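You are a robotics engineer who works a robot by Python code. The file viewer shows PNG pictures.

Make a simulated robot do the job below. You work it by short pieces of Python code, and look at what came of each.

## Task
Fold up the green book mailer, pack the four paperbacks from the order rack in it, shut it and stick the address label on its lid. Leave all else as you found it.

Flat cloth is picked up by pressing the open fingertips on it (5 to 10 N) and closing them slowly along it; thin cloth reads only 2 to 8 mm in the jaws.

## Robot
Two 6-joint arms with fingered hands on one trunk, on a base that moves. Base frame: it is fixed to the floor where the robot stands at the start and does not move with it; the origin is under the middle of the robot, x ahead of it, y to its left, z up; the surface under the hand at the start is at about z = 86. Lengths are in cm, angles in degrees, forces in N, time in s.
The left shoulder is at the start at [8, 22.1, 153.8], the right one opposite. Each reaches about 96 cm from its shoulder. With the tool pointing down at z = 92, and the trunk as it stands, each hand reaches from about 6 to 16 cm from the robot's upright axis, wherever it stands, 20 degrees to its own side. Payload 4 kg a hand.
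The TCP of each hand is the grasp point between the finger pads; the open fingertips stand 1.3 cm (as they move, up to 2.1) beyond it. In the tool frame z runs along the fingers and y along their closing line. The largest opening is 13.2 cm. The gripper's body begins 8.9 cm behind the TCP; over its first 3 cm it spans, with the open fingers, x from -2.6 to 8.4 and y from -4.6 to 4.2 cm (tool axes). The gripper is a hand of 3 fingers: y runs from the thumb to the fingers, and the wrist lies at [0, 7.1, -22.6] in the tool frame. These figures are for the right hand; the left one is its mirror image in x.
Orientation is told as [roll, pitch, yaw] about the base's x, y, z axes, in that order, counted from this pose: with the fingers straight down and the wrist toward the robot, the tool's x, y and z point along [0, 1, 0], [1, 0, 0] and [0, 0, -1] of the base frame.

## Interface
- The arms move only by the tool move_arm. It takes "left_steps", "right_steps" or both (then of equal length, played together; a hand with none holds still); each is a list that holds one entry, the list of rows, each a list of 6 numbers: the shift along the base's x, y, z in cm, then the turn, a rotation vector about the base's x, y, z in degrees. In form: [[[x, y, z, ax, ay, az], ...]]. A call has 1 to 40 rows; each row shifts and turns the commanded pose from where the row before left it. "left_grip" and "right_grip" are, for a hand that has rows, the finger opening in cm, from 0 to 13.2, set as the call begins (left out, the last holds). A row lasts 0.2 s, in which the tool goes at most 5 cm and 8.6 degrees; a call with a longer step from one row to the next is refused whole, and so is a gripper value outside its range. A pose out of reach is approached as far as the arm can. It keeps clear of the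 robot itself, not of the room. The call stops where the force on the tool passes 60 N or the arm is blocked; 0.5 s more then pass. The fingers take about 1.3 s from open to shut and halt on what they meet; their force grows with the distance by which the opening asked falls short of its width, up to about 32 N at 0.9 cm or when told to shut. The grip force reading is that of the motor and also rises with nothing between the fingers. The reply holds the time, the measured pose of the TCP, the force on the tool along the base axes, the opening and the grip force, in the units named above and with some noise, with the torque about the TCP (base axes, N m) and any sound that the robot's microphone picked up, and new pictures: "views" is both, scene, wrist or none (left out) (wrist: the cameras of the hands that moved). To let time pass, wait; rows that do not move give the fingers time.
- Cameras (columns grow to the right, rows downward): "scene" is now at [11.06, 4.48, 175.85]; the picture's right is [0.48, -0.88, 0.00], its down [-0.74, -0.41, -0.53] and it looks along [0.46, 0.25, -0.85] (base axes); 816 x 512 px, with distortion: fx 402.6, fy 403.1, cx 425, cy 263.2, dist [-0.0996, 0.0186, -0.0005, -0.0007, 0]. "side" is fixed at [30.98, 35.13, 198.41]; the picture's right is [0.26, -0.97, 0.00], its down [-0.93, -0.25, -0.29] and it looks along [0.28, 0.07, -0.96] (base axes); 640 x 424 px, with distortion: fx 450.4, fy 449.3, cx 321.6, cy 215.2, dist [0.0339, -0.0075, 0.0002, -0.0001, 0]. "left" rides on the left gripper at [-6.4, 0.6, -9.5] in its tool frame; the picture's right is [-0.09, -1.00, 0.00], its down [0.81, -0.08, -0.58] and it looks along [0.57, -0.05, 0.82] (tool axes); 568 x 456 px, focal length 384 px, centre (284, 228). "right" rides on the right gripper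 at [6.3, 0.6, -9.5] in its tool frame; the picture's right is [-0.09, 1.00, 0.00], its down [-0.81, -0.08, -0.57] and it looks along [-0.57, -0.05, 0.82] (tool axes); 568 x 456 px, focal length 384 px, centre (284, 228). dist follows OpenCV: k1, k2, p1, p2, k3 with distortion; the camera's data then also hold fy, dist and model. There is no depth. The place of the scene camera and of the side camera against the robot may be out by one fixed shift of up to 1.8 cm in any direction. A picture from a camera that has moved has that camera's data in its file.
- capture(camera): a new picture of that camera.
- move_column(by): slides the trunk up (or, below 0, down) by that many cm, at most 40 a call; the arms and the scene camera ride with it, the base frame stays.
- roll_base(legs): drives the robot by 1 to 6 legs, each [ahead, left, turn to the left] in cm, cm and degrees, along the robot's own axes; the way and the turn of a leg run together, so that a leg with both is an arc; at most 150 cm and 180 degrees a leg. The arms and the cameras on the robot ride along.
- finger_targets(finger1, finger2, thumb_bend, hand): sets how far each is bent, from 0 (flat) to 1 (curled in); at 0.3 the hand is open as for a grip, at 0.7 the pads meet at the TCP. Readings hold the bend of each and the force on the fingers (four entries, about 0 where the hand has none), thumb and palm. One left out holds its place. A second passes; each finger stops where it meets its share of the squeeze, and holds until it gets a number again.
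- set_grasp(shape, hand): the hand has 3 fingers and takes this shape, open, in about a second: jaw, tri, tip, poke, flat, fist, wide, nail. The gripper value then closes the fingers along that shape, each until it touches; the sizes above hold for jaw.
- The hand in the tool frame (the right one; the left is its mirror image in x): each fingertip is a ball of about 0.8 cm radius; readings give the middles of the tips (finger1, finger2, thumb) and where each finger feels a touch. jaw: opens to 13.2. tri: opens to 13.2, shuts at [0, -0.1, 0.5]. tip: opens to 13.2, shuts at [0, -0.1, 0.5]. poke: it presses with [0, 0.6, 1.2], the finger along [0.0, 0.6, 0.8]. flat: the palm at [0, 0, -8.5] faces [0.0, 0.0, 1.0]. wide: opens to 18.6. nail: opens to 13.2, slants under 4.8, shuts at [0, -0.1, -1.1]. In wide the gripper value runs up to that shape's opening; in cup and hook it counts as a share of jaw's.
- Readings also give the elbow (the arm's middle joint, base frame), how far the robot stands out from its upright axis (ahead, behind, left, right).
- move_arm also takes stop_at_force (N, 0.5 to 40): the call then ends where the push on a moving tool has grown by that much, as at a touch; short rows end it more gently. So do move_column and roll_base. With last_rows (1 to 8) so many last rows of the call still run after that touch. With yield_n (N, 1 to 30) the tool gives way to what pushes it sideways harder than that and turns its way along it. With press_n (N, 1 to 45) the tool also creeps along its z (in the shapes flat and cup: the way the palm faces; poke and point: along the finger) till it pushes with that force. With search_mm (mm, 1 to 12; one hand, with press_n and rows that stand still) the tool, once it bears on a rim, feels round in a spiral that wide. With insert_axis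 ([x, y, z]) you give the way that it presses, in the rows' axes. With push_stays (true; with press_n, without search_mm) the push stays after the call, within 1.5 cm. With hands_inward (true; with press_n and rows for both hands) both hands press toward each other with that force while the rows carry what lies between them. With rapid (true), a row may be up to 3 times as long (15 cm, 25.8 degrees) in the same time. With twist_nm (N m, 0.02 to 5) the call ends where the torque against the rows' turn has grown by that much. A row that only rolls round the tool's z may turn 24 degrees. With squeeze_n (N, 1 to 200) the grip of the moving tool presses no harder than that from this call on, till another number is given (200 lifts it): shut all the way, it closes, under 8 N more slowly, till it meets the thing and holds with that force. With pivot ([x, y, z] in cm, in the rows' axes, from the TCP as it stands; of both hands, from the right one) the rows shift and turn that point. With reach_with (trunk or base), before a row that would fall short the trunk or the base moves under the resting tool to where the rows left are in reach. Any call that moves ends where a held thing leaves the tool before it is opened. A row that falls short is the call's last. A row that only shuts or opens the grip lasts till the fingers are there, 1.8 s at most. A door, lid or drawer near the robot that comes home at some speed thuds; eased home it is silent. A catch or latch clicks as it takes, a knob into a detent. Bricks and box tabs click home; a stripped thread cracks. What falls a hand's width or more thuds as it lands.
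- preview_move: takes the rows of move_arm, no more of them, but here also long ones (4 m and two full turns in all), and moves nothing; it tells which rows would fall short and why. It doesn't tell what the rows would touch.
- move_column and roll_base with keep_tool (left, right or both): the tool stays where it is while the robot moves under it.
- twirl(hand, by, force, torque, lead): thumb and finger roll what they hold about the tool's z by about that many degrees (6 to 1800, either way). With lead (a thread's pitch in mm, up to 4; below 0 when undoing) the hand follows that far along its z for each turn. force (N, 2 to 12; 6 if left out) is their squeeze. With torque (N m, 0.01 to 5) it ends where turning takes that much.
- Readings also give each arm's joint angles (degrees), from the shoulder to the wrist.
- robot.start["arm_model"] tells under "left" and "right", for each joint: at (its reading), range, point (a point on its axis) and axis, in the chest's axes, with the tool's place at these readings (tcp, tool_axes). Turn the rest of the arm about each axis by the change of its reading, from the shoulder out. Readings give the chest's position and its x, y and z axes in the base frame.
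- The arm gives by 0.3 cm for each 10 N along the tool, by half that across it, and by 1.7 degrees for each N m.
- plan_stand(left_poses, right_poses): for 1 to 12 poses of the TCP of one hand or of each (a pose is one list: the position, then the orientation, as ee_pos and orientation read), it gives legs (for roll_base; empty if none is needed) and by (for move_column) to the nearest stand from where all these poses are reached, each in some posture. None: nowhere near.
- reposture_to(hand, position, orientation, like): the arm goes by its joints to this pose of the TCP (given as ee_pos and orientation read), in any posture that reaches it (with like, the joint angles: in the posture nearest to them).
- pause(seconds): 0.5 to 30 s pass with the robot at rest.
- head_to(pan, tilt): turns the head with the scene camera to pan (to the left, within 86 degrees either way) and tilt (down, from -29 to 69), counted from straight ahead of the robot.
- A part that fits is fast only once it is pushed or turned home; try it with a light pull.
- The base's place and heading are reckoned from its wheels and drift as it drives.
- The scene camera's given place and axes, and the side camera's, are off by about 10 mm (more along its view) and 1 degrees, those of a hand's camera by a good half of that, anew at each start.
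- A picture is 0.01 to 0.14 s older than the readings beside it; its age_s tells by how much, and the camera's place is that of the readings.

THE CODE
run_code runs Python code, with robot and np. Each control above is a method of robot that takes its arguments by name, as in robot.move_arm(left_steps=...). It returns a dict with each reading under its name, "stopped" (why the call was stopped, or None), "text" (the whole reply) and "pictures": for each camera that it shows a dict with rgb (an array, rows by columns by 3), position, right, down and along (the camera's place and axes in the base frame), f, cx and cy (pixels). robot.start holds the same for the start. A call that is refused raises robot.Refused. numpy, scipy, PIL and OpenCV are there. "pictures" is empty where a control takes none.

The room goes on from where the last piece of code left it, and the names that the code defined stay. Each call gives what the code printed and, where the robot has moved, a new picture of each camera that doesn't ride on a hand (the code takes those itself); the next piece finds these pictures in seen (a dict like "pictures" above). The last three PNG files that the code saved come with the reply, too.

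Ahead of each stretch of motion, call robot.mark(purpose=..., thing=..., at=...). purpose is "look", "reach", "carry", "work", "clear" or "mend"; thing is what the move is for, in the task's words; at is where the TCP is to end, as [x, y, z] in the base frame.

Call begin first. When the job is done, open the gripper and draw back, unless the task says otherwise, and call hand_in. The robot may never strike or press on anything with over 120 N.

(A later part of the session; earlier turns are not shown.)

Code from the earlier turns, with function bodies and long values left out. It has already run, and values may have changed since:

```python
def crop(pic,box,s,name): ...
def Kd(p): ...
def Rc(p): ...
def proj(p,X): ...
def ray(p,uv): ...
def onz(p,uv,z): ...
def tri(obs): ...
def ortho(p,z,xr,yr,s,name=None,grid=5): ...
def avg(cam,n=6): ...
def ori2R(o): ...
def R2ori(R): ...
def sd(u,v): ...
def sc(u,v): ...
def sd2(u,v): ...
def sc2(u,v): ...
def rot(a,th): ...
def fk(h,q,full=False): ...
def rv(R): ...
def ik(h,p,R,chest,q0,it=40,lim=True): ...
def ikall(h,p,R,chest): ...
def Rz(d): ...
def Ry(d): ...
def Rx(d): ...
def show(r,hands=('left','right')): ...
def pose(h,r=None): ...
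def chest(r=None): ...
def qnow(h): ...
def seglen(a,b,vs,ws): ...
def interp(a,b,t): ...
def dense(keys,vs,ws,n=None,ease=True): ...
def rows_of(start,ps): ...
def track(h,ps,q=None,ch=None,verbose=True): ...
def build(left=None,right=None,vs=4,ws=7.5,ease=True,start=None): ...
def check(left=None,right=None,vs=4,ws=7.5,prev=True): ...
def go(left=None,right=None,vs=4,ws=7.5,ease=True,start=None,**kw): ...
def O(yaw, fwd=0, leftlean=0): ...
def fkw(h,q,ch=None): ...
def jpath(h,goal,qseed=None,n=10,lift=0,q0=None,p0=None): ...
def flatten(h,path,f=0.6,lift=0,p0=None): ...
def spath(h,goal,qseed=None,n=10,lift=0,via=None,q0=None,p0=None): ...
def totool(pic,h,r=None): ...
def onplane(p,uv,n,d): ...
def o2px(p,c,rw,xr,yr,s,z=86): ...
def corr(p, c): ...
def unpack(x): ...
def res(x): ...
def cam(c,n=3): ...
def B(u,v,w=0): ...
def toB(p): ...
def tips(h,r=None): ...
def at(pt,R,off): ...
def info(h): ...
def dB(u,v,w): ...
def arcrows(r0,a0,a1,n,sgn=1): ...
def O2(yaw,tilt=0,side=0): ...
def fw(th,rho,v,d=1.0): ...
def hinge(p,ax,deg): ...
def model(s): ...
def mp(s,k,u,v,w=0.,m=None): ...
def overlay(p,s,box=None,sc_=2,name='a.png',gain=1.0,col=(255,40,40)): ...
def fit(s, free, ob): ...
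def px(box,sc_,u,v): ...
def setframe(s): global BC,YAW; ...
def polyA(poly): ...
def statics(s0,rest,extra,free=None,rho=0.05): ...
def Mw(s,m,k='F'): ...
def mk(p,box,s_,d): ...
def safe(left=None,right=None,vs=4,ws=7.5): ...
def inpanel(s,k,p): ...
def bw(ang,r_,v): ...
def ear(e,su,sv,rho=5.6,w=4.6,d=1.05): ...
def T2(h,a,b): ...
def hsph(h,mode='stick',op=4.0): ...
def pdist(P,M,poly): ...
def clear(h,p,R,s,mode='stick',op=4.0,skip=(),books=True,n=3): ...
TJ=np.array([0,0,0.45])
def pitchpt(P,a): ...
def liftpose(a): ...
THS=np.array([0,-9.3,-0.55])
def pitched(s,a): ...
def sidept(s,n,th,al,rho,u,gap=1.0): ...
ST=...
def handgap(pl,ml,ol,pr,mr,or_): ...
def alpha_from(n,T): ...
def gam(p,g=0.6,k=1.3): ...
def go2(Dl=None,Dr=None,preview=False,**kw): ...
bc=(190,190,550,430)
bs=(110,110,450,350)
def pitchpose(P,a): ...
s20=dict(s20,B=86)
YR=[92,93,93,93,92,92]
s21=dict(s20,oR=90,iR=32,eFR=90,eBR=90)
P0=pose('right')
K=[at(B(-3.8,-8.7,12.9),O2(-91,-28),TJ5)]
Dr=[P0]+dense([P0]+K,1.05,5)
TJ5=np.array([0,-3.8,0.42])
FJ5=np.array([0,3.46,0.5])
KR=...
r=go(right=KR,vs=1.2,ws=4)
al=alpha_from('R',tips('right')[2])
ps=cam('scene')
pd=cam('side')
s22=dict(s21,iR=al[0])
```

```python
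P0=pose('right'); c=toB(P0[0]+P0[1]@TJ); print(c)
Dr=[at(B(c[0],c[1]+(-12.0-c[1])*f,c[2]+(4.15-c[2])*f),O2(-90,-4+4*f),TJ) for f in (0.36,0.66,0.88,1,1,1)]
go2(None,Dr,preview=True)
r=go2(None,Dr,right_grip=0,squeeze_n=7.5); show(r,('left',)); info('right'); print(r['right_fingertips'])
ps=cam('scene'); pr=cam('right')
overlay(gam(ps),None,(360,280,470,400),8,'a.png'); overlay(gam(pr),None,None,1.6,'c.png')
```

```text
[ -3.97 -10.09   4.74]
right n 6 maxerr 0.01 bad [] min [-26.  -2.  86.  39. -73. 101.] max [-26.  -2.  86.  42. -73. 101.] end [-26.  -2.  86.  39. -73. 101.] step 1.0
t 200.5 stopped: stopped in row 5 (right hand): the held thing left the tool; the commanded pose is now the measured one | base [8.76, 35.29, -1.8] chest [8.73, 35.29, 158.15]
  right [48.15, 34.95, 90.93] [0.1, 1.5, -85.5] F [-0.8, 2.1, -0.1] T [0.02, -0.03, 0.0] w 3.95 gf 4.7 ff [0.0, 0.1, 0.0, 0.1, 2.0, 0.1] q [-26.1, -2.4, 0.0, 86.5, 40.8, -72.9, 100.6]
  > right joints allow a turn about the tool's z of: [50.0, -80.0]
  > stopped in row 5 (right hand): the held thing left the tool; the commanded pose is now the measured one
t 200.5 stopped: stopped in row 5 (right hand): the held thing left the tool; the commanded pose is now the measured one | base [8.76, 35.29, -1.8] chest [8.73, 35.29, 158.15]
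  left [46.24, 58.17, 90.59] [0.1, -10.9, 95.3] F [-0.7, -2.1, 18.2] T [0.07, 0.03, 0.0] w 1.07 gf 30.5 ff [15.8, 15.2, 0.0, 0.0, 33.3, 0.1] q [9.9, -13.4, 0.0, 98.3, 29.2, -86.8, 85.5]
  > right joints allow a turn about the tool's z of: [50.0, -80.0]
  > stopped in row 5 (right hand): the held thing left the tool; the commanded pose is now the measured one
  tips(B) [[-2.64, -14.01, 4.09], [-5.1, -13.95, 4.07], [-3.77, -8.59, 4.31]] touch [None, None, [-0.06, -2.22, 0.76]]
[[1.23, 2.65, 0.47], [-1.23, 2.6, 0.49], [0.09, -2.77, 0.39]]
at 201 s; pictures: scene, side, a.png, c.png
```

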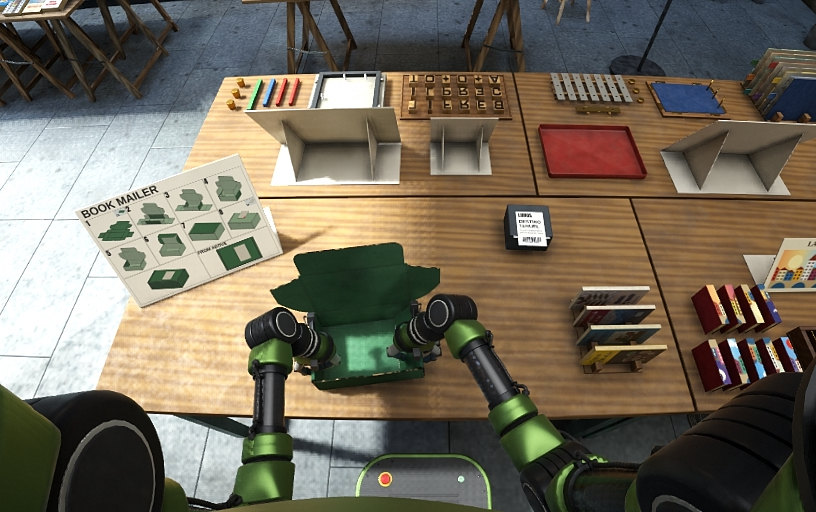

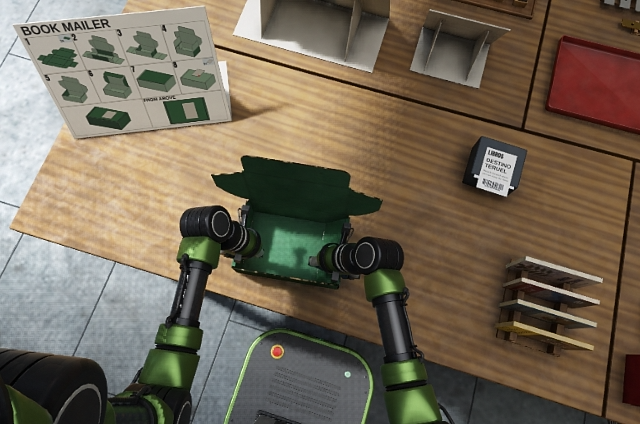

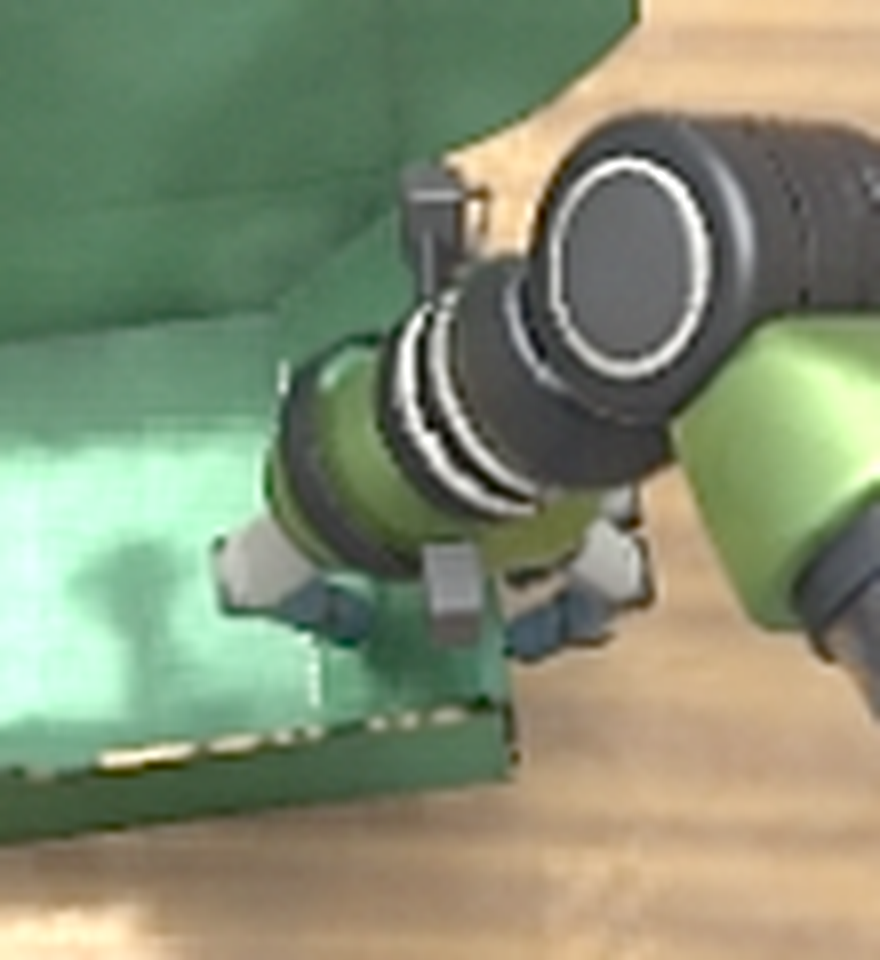

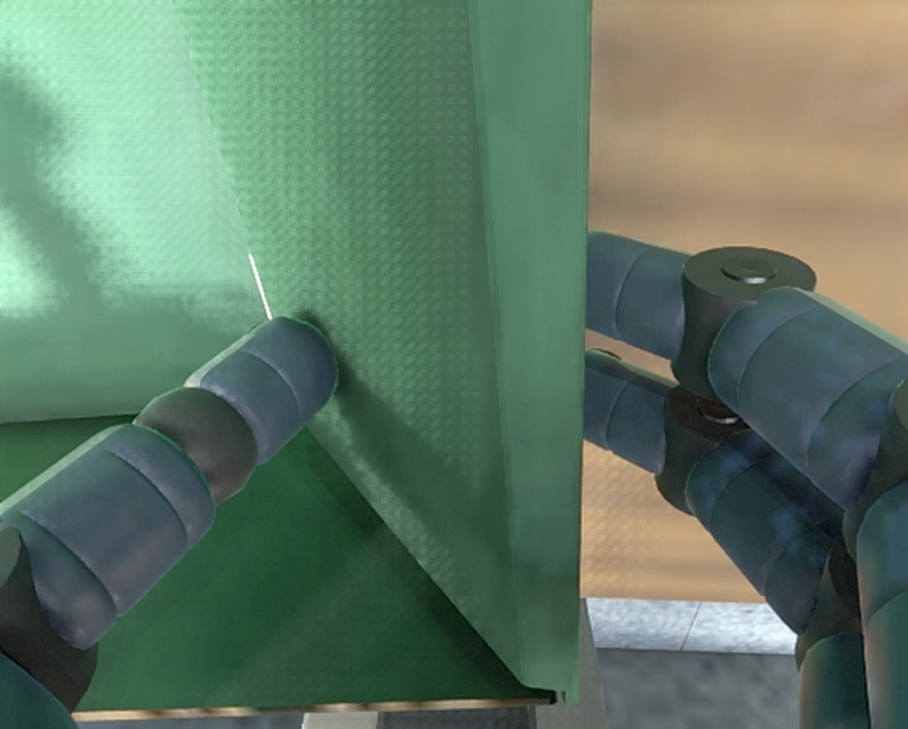

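```python
P0=pose('right'); c=toB(P0[0]+P0[1]@TJ); print(c)
Dr=[at(B(c[0],c[1]+(-12.0-c[1])*f,c[2]+(4.1-c[2])*f),O2(-90,-1.5+1.5*f),TJ) for f in (0.3,0.6,0.85,1,1)]
r=go2(None,Dr,right_grip=0,squeeze_n=7.5); info('right'); print(r['right_fingertips'])
if r['right_width']<2.7:
    P0=pose('right'); c=toB(P0[0]+P0[1]@TJ); print(c)
    KR=[at(B(c[0],-12.2,c[2]+0.05),O2(-90,-4),TJ),at(B(c[0],-12.4,c[2]+0.2),O2(-90,-12),TJ)]
    safe(right=KR,vs=0.4,ws=2.5)
    r=go(right=KR,vs=0.4,ws=2.5,right_grip=0,squeeze_n=30); info('right'); print(r['right_fingertips']); show(r,('left',))
ps=cam('scene'); pr=cam('right')
overlay(gam(ps),None,(360,280,470,400),8,'a.png'); overlay(gam(pr),None,None,1.6,'c.png')
```

```text
[ -3.86 -11.35   4.18]
t 202.0 stopped: stopped in row 5 (right hand): the held thing left the tool; the commanded pose is now the measured one | base [8.76, 35.29, -1.8] chest [8.73, 35.29, 158.15]
  right [48.18, 34.59, 90.86] [-0.1, 0.3, -85.3] F [0.0, 2.4, 1.0] T [-0.04, 0.01, 0.02] w 2.91 gf 6.1 ff [0.4, 0.9, 0.0, 0.0, 2.9, 0.0] q [-26.1, -2.2, 0.0, 86.4, 39.5, -73.3, 101.3]
  > right joints allow a turn about the tool's z of: [50.0, -80.0]
  > stopped in row 5 (right hand): the held thing left the tool; the commanded pose is now the measured one
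  tips(B) [[-2.66, -13.85, 4.06], [-5.1, -13.83, 4.03], [-3.89, -9.47, 4.16]] touch [None, [-1.24, 1.46, 0.49], [0.03, -1.58, 0.8]]
[[1.2, 2.13, 0.49], [-1.24, 2.1, 0.52], [-0.02, -2.26, 0.41]]
at 203 s; pictures: scene, side, a.png, c.png
```

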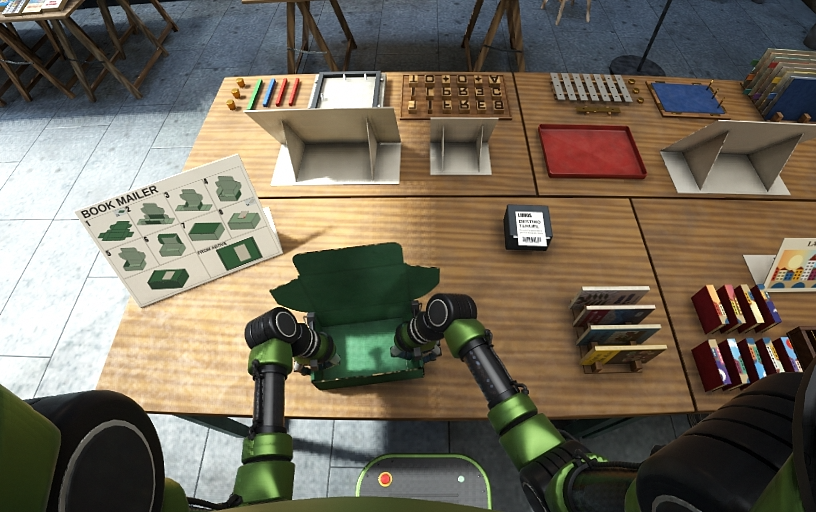

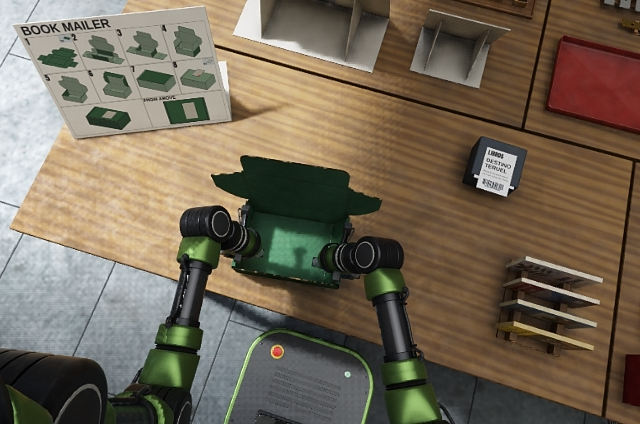

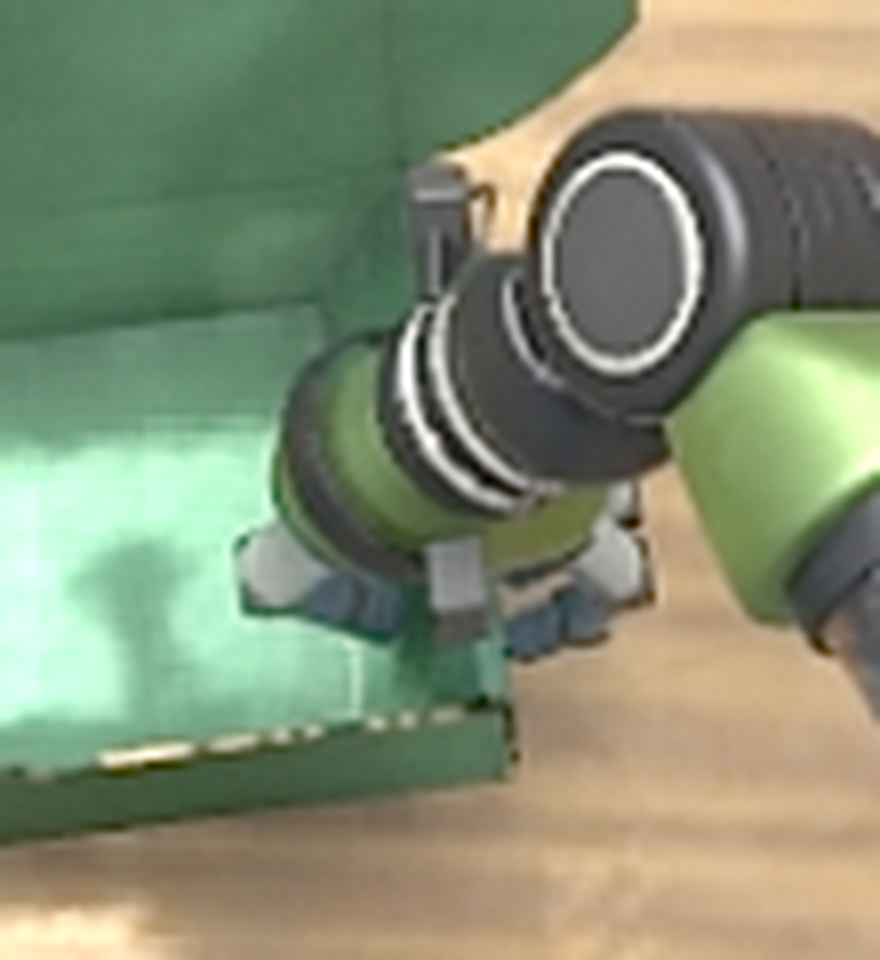

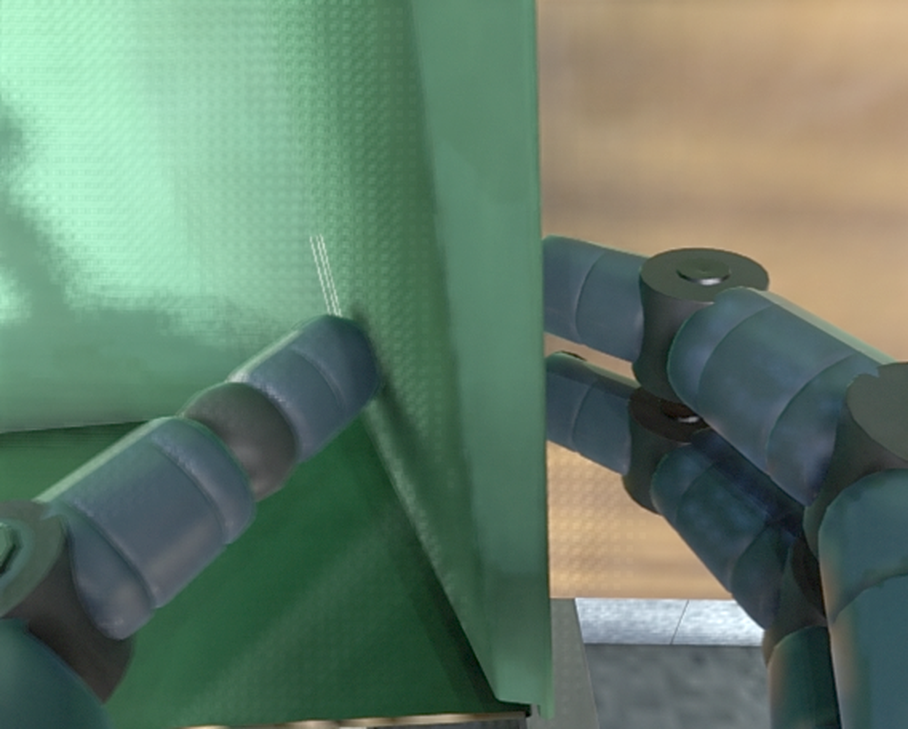

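```python
P0=pose('right'); c=toB(P0[0]+P0[1]@TJ); print(c)
KR=[at(B(c[0],-12.2,c[2]+0.05),O2(-90,-3),TJ),at(B(c[0],-12.4,c[2]+0.2),O2(-90,-11),TJ)]
Dr=[at(B(c[0],v,c[2]+dw),O2(-90,t),TJ) for v,dw,t in ((-12.1,0.03,-2),(-12.3,0.08,-5),(-12.4,0.14,-8),(-12.4,0.18,-11),(-12.4,0.18,-11))]
r=go2(None,Dr,right_grip=0,squeeze_n=30); info('right'); print(r['right_fingertips']); show(r,('left',))
ps=cam('scene'); pr=cam('right')
overlay(gam(ps),None,(360,280,470,400),8,'a.png'); overlay(gam(pr),None,None,1.6,'c.png')
```

```text
[ -3.86 -11.73   4.11]
t 204.4 stopped: None | base [8.76, 35.29, -1.8] chest [8.73, 35.34, 158.15]
  right [48.24, 34.15, 91.06] [0.0, 10.9, -85.2] F [-0.8, 3.6, -1.6] T [-0.11, -0.03, -0.01] w 2.08 gf 25.0 ff [8.0, 8.9, 0.0, 0.0, 19.1, 0.1] q [-18.8, -3.6, 0.0, 85.4, 51.6, -75.7, 91.0]
  > right joints allow a turn about the tool's z of: [60.0, -80.0]
  tips(B) [[-2.63, -13.45, 4.15], [-5.04, -13.53, 4.18], [-3.82, -10.29, 4.68]] touch [[1.06, 0.83, 0.32], [-1.18, 0.9, 0.42], [-0.01, -1.26, 0.41]]
[[1.2, 1.38, 0.36], [-1.21, 1.44, 0.31], [0.03, -1.83, 0.43]]
t 204.4 stopped: None | base [8.76, 35.29, -1.8] chest [8.73, 35.34, 158.15]
  left [46.29, 58.17, 90.6] [0.1, -10.9, 95.3] F [-0.2, -0.5, 18.7] T [0.03, 0.02, 0.01] w 1.07 gf 29.9 ff [16.2, 15.6, 0.0, 0.1, 33.0, 0.0] q [10.0, -13.4, 0.0, 98.3, 29.2, -86.9, 85.5]
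  > right joints allow a turn about the tool's z of: [60.0, -80.0]
at 204 s; pictures: scene, side, a.png, c.png
```

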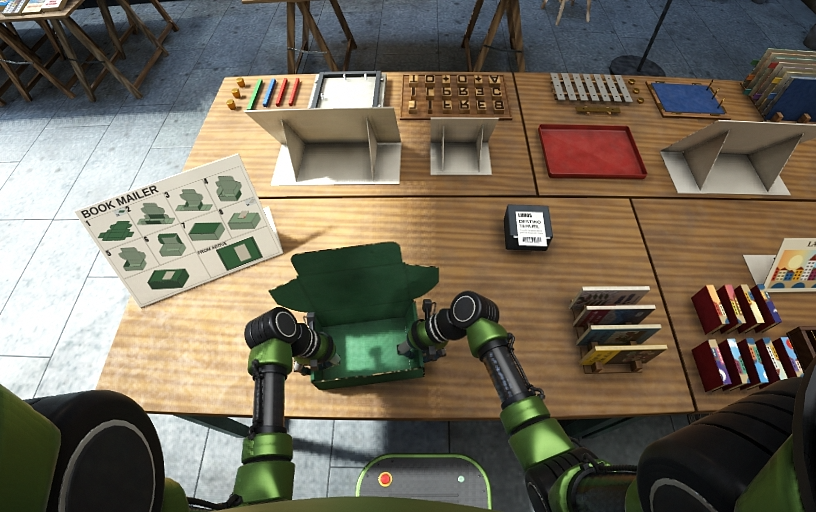

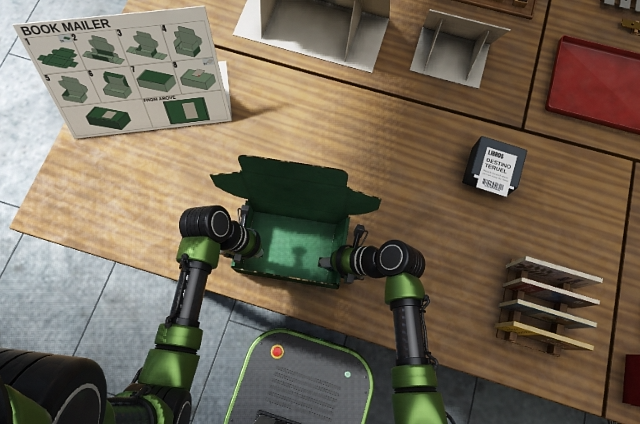

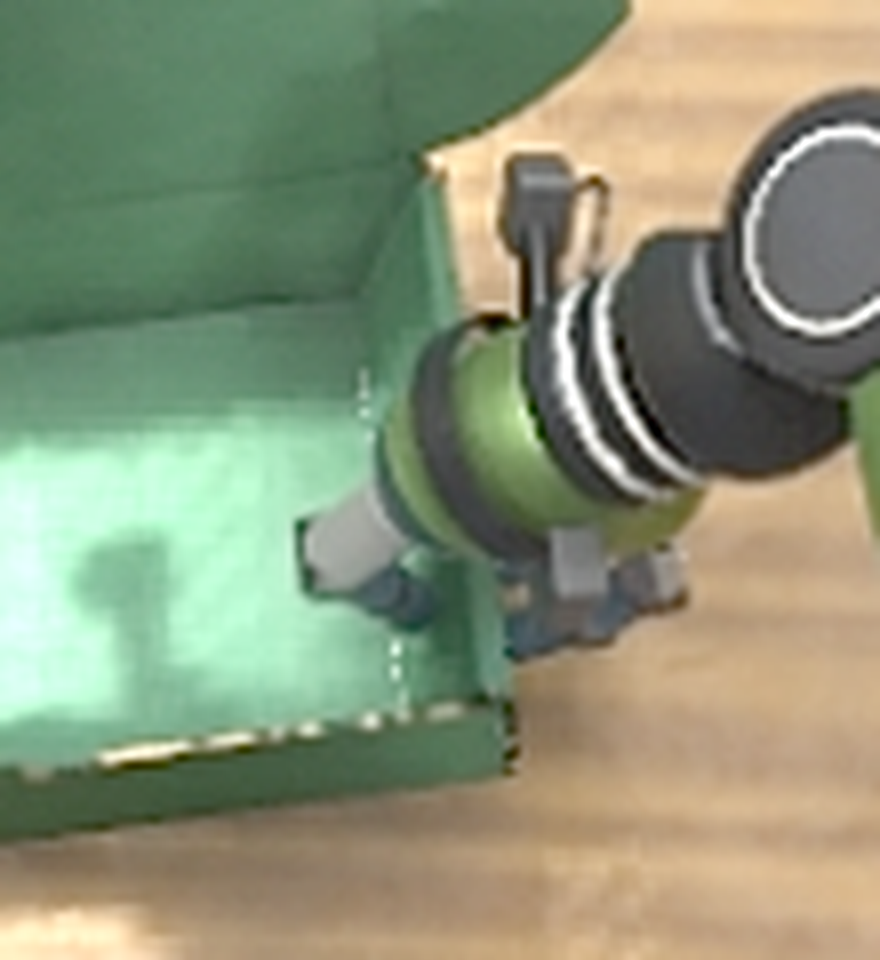

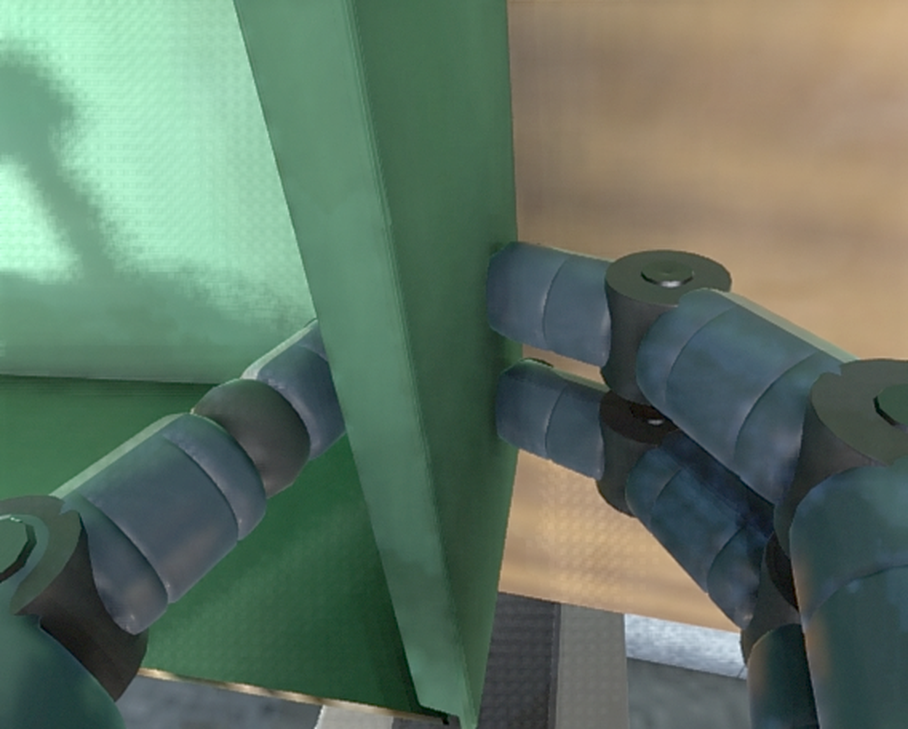

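```python
P0=pose('right'); c=toB(P0[0]+P0[1]@TJ); print(c)
Dr=[at(B(c[0],v,c[2]+dw),O2(-90,t),TJ) for v,dw,t in ((c[1],0.0,-12),(c[1]-0.03,0.03,-14.5),(c[1]-0.08,0.06,-17),(c[1]-0.14,0.09,-19.5),(c[1]-0.2,0.12,-22),(c[1]-0.2,0.12,-22))]
go2(None,Dr,preview=True)
r=go2(None,Dr); info('right'); print(r['right_fingertips']); show(r,('left',))
ps=cam('scene'); pr=cam('right')
overlay(gam(ps),None,(360,280,470,400),8,'a.png'); overlay(gam(pr),None,None,1.6,'c.png')
```

```text
[ -3.84 -12.09   4.32]
right n 6 maxerr 0.01 bad [] min [-18.  -3.  80.  53. -79.  82.] max [-12.  -3.  84.  63. -76.  90.] end [-12.  -3.  80.  63. -79.  82.] step 3.0
t 206.3 stopped: None | base [8.76, 35.29, -1.8] chest [8.75, 35.25, 158.29]
  right [48.28, 33.67, 91.16] [0.0, 21.6, -85.7] F [-0.3, 3.5, -2.5] T [-0.31, -0.02, 0.04] w 1.83 gf 30.2 ff [10.2, 11.6, 0.1, 0.0, 25.3, 0.1] q [-12.2, -3.6, 0.0, 81.2, 63.0, -79.3, 81.6]
  > right joints allow a turn about the tool's z of: [70.0, -80.0]
  tips(B) [[-2.66, -13.54, 4.33], [-4.99, -13.48, 4.31], [-3.83, -11.47, 5.19]] touch [[1.0, 0.65, 0.67], [-1.3, 0.53, 0.74], [0.08, -0.67, -0.02]]
[[1.18, 1.01, 0.17], [-1.15, 0.98, 0.2], [0.0, -1.22, 0.13]]
t 206.3 stopped: None | base [8.76, 35.29, -1.8] chest [8.75, 35.25, 158.29]
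  left [46.29, 58.17, 90.59] [0.1, -10.9, 95.3] F [-0.4, -0.2, 19.5] T [0.03, -0.02, 0.0] w 1.07 gf 29.6 ff [16.6, 15.9, 0.0, 0.0, 32.4, 0.0] q [10.0, -13.4, 0.0, 98.3, 29.2, -86.8, 85.5]
  > right joints allow a turn about the tool's z of: [70.0, -80.0]
at 206 s; pictures: scene, side, a.png, c.png
```

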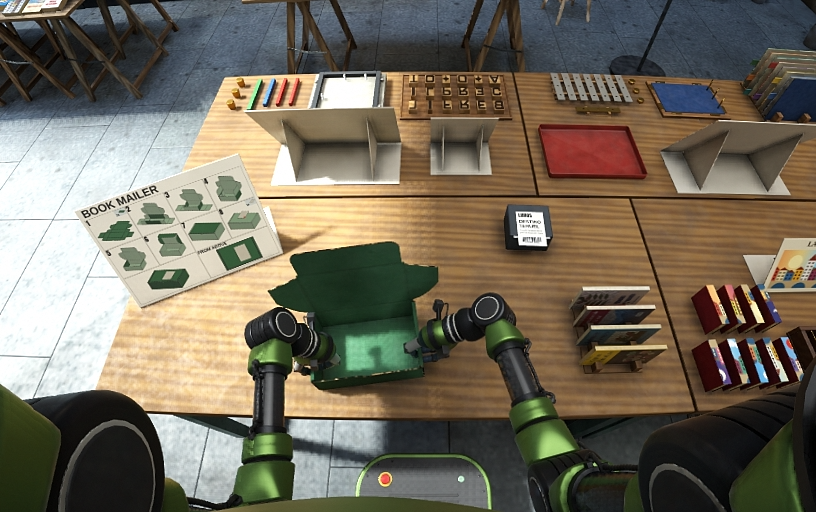

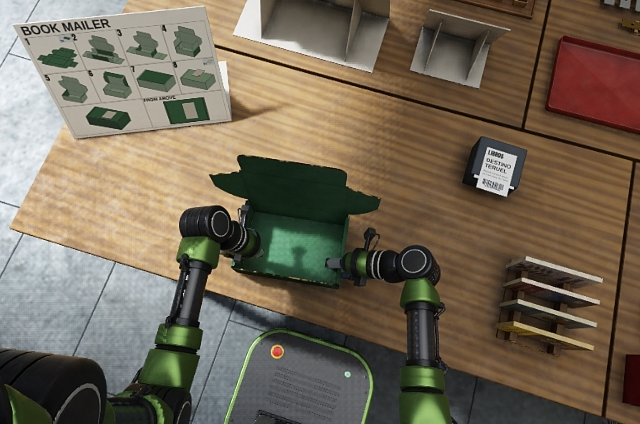

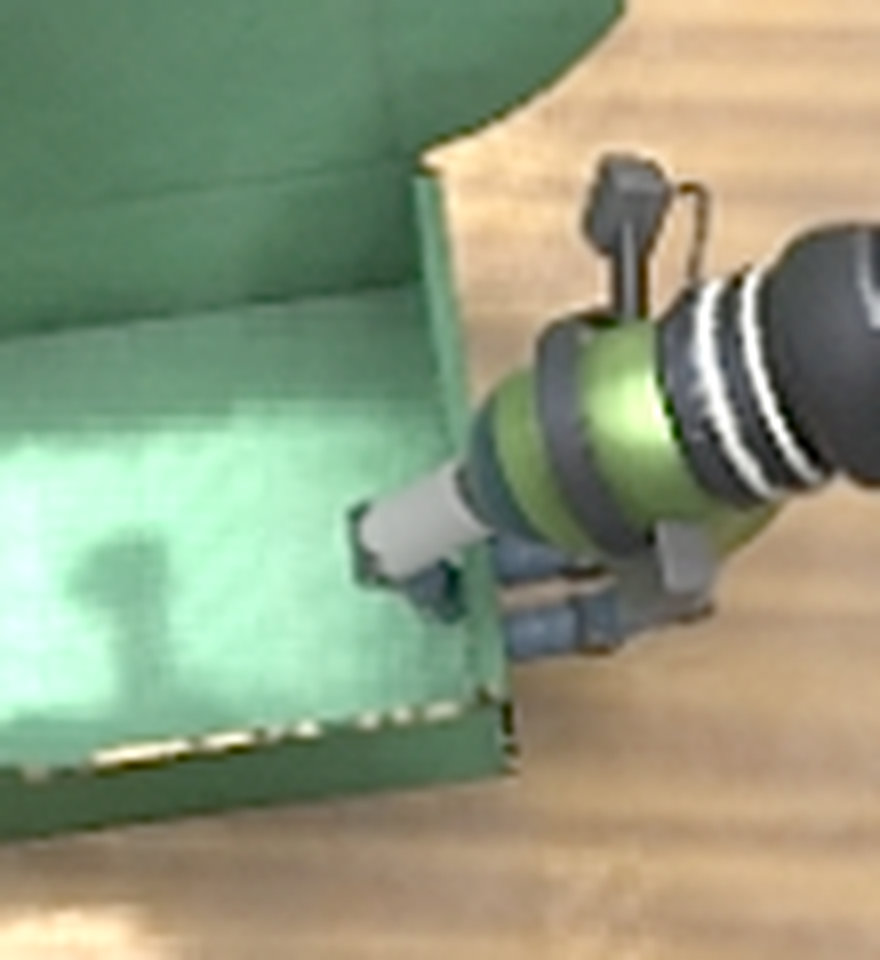

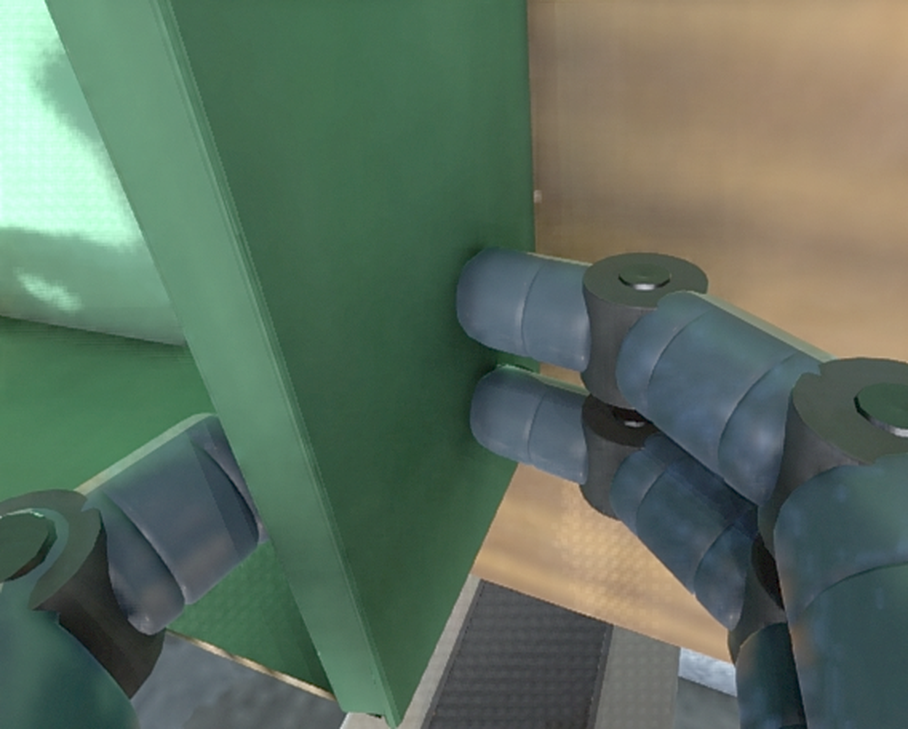

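```python
TJ2=np.array([0,0,0.2]); P0=pose('right'); c=toB(P0[0]+P0[1]@TJ2); print(c)
KR=[at(B(c[0],c[1]+0.1,c[2]-0.25),O2(-90,-10),TJ2),at(B(c[0],c[1]+0.15,c[2]-0.3),O2(-90,3),TJ2)]
D,stp=build(None,KR,0.4,3.2)
r=robot.move_arm(right_steps=[stp['right_steps'][0]+[[0]*6]],press_n=10,insert_axis=[0,0,-1]); show(r,('right','left')); info('right'); print(r['right_fingertips'])
ps=cam('scene'); pr=cam('right')
overlay(gam(ps),None,(360,280,470,400),8,'a.png'); overlay(gam(pr),None,None,1.6,'c.png')
```

```text
[ -3.84 -12.58   4.67]
t 208.7 stopped: None | base [8.76, 35.29, -1.8] chest [8.49, 35.24, 158.35]
  right [48.32, 33.84, 90.29] [0.1, -2.4, -85.4] F [-3.5, 0.4, 8.6] T [-0.08, 0.02, -0.02] w 1.73 gf 30.0 ff [11.8, 12.2, 0.1, 0.0, 24.0, 0.0] q [-26.5, -1.9, 0.0, 85.7, 36.8, -73.2, 102.1]
  left [46.28, 58.13, 90.51] [0.0, -10.8, 95.3] F [1.3, -1.7, 20.5] T [0.07, 0.06, 0.06] w 1.08 gf 29.9 ff [16.2, 15.3, 0.0, 0.1, 33.4, 0.0] q [9.9, -13.3, 0.0, 98.1, 29.2, -86.7, 85.5]
  > right joints allow a turn about the tool's z of: [50.0, -80.0]
  tips(B) [[-2.6, -13.63, 3.78], [-5.07, -13.61, 3.73], [-3.8, -11.55, 3.9]] touch [[1.13, 0.51, 0.3], [-1.22, 0.64, 0.32], [0.03, -0.28, 0.0]]
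[[1.18, 1.13, 0.26], [-1.29, 1.11, 0.3], [-0.02, -0.94, 0.05]]
at 209 s; pictures: scene, side, a.png, c.png
```

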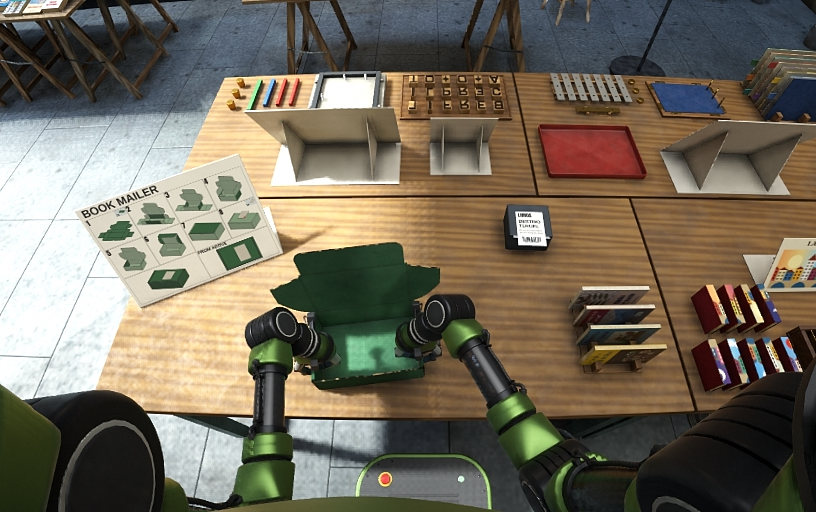

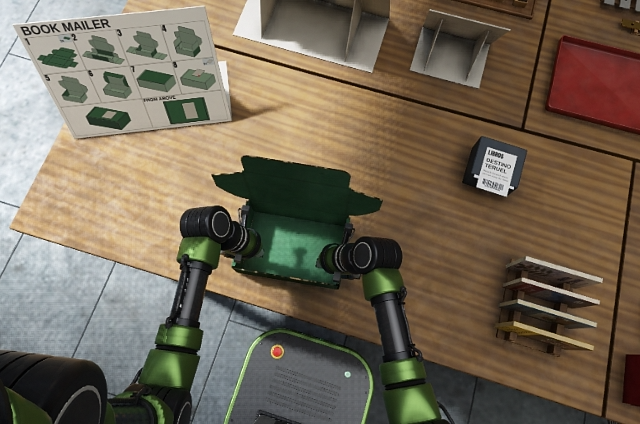

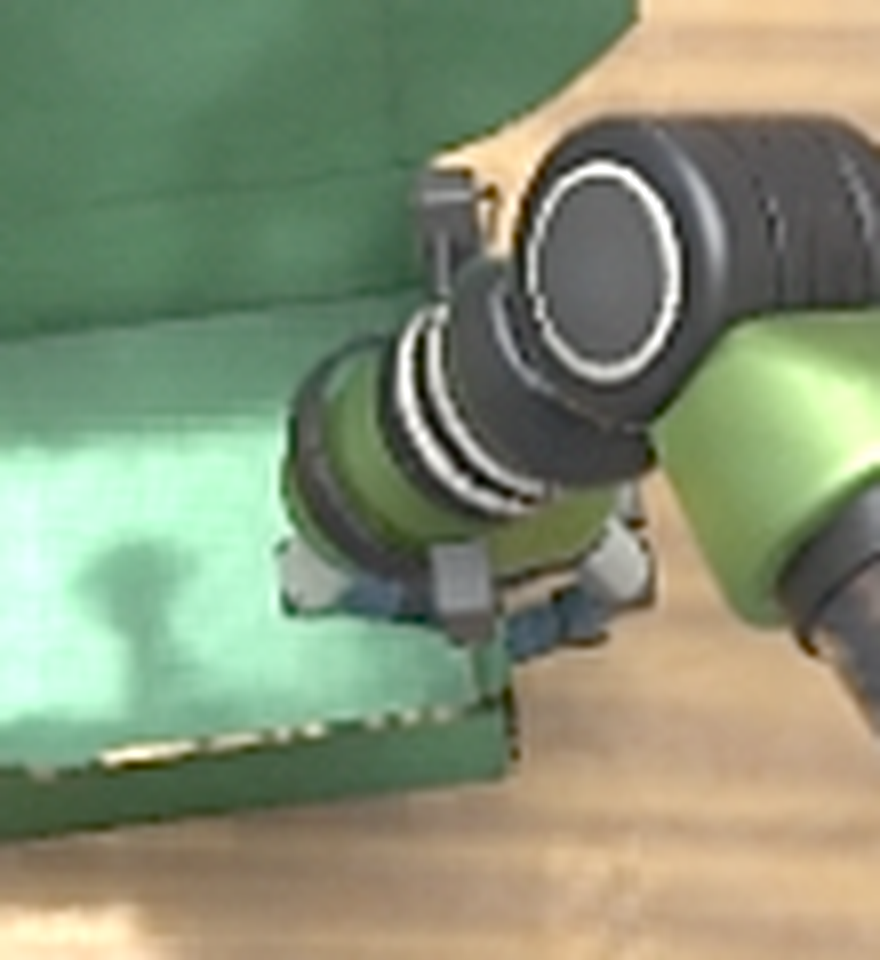

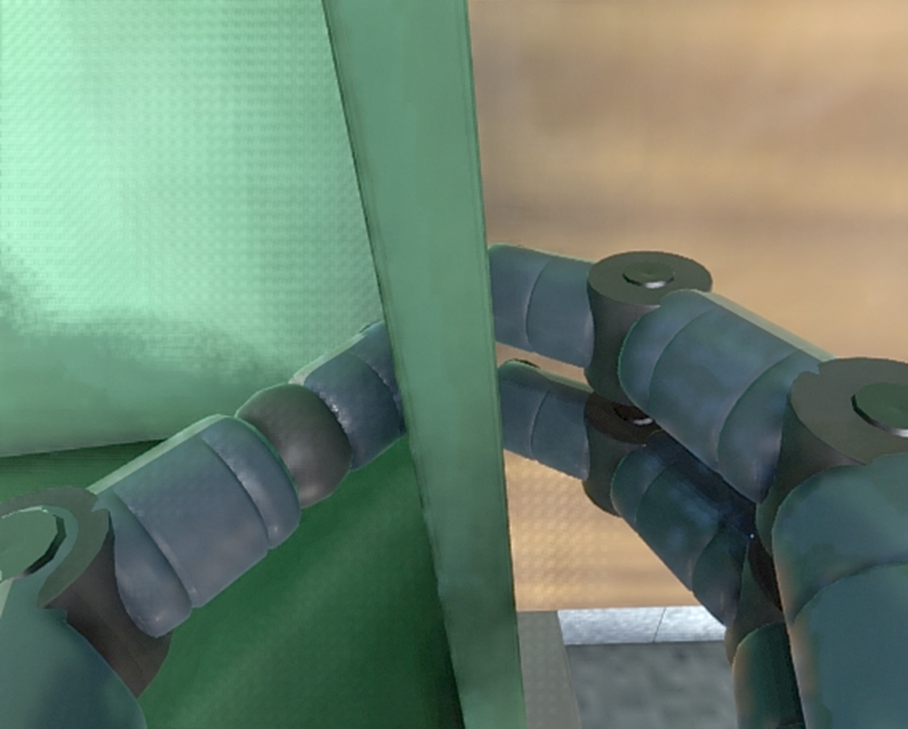

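```python
P0=pose('right'); c=toB(P0[0]+P0[1]@TJ2); print(c)
KR=[at(B(c[0]-0.05,c[1]+0.05,c[2]-0.05),O2(-90,13),TJ2)]
print(handgap(pose('left'),'jaw',2,KR[0],'jaw',2))
D,stp=build(None,KR,0.4,2.4)
r=robot.move_arm(right_steps=[stp['right_steps'][0]+[[0]*6]],press_n=11,insert_axis=[0,0,-1]); show(r,('right','left')); info('right'); print(r['right_fingertips'])
ps=cam('scene'); pr=cam('right')
overlay(gam(ps),None,(360,280,470,400),8,'a.png'); overlay(gam(pr),None,None,1.6,'c.png')
```

```text
[ -3.78 -12.5    3.79]
(10.6, 'palm', 'palm')
t 210.3 stopped: None | base [8.76, 35.29, -1.8] chest [8.51, 35.26, 158.35]
  right [48.36, 34.03, 90.15] [0.0, -12.8, -85.5] F [-3.0, -0.2, 10.2] T [0.02, 0.0, 0.03] w 1.72 gf 30.1 ff [12.2, 13.4, 0.1, 0.0, 25.7, 0.1] q [-32.6, 0.5, 0.0, 84.2, 25.4, -73.7, 111.1]
  left [46.28, 58.13, 90.51] [0.1, -10.8, 95.3] F [-0.2, -2.6, 19.2] T [0.06, 0.03, 0.04] w 1.08 gf 29.8 ff [16.1, 15.3, 0.0, 0.0, 33.6, 0.0] q [9.9, -13.3, 0.0, 98.1, 29.2, -86.7, 85.5]
  > right joints allow a turn about the tool's z of: [50.0, -80.0]
  > heard: click, click
  tips(B) [[-2.55, -13.46, 3.85], [-4.94, -13.44, 3.79], [-3.72, -11.47, 3.81]] touch [[1.12, 0.62, 0.22], [-1.11, 0.74, 0.28], [0.02, -0.34, -0.03]]
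[[1.18, 1.13, 0.26], [-1.21, 1.1, 0.31], [0.01, -0.82, -0.15]]
at 210 s; pictures: scene, side, a.png, c.png
```

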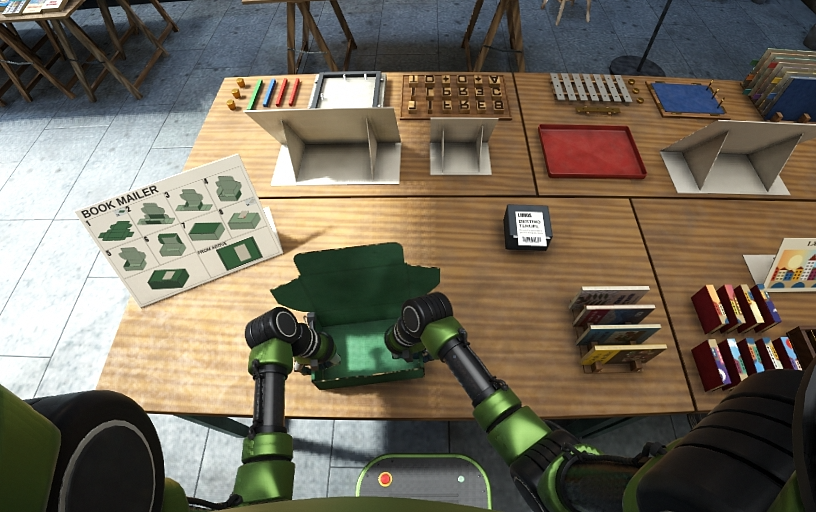

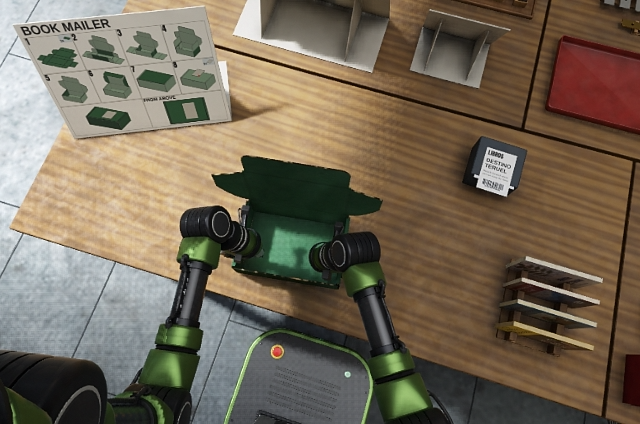

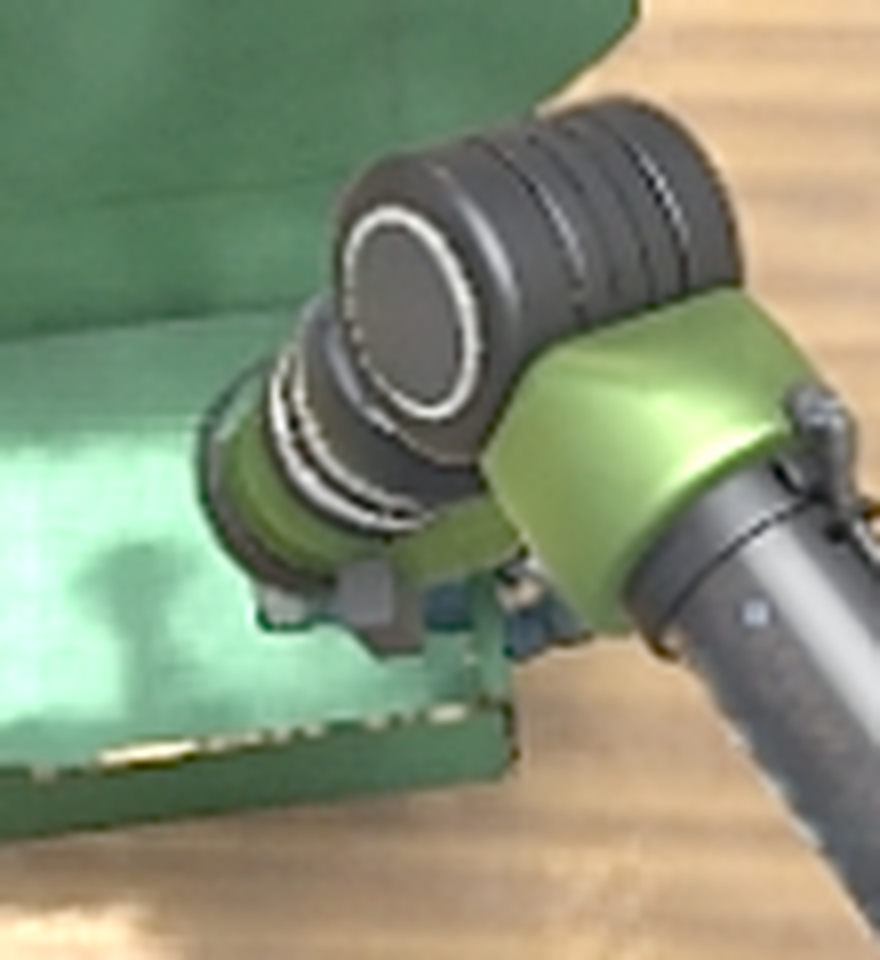

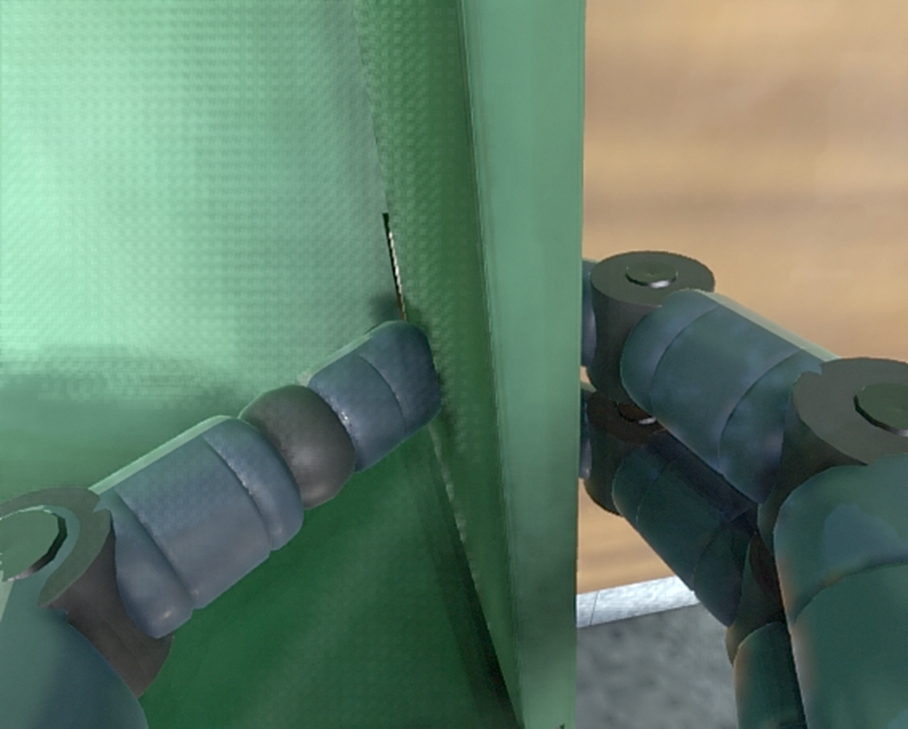

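```python
ps=cam('scene',8); pd=cam('side',8); PS_RACK,PD_RACK=ps,pd
crop(ps,(555,270,685,390),9,'a.png'); crop(pd,(485,240,615,370),9,'b.png')
# finger joints from the right wrist picture taken on the wall
prT=totool(cam('right'),'right')
def onx(p,uv,x):
    d=ray(p,uv)[0]; o=np.array(p['position']); return (o+d*(x-o[0])/d[0]).round(2)
f=lambda u,v:px((0,0,568,456),1.6,u,v)
print('shut: DIP',onx(prT,f(649,274),2.1),'PIP',onx(prT,f(890,408),2.25),'thumb PIP',onx(prT,f(22,540),1.1),'thumb DIP',onx(prT,f(303,445),0.0))
print('open5.4: DIP',onx(prT,f(812,268),2.1))
print('open3.95: DIP',onx(prT,f(749,270),2.1),'open2.7',onx(prT,f(704,273),2.1))
```

```text
shut: DIP [ 2.1   3.04 -1.55] PIP [ 2.25  4.28 -4.59] thumb PIP [ 1.1  -4.18 -4.4 ] thumb DIP [ 0.   -1.89 -1.99]
open5.4: DIP [ 2.1   5.   -1.74]
open3.95: DIP [ 2.1   4.26 -1.66] open2.7 [ 2.1   3.7  -1.64]
at 210 s; pictures: a.png, b.png
```

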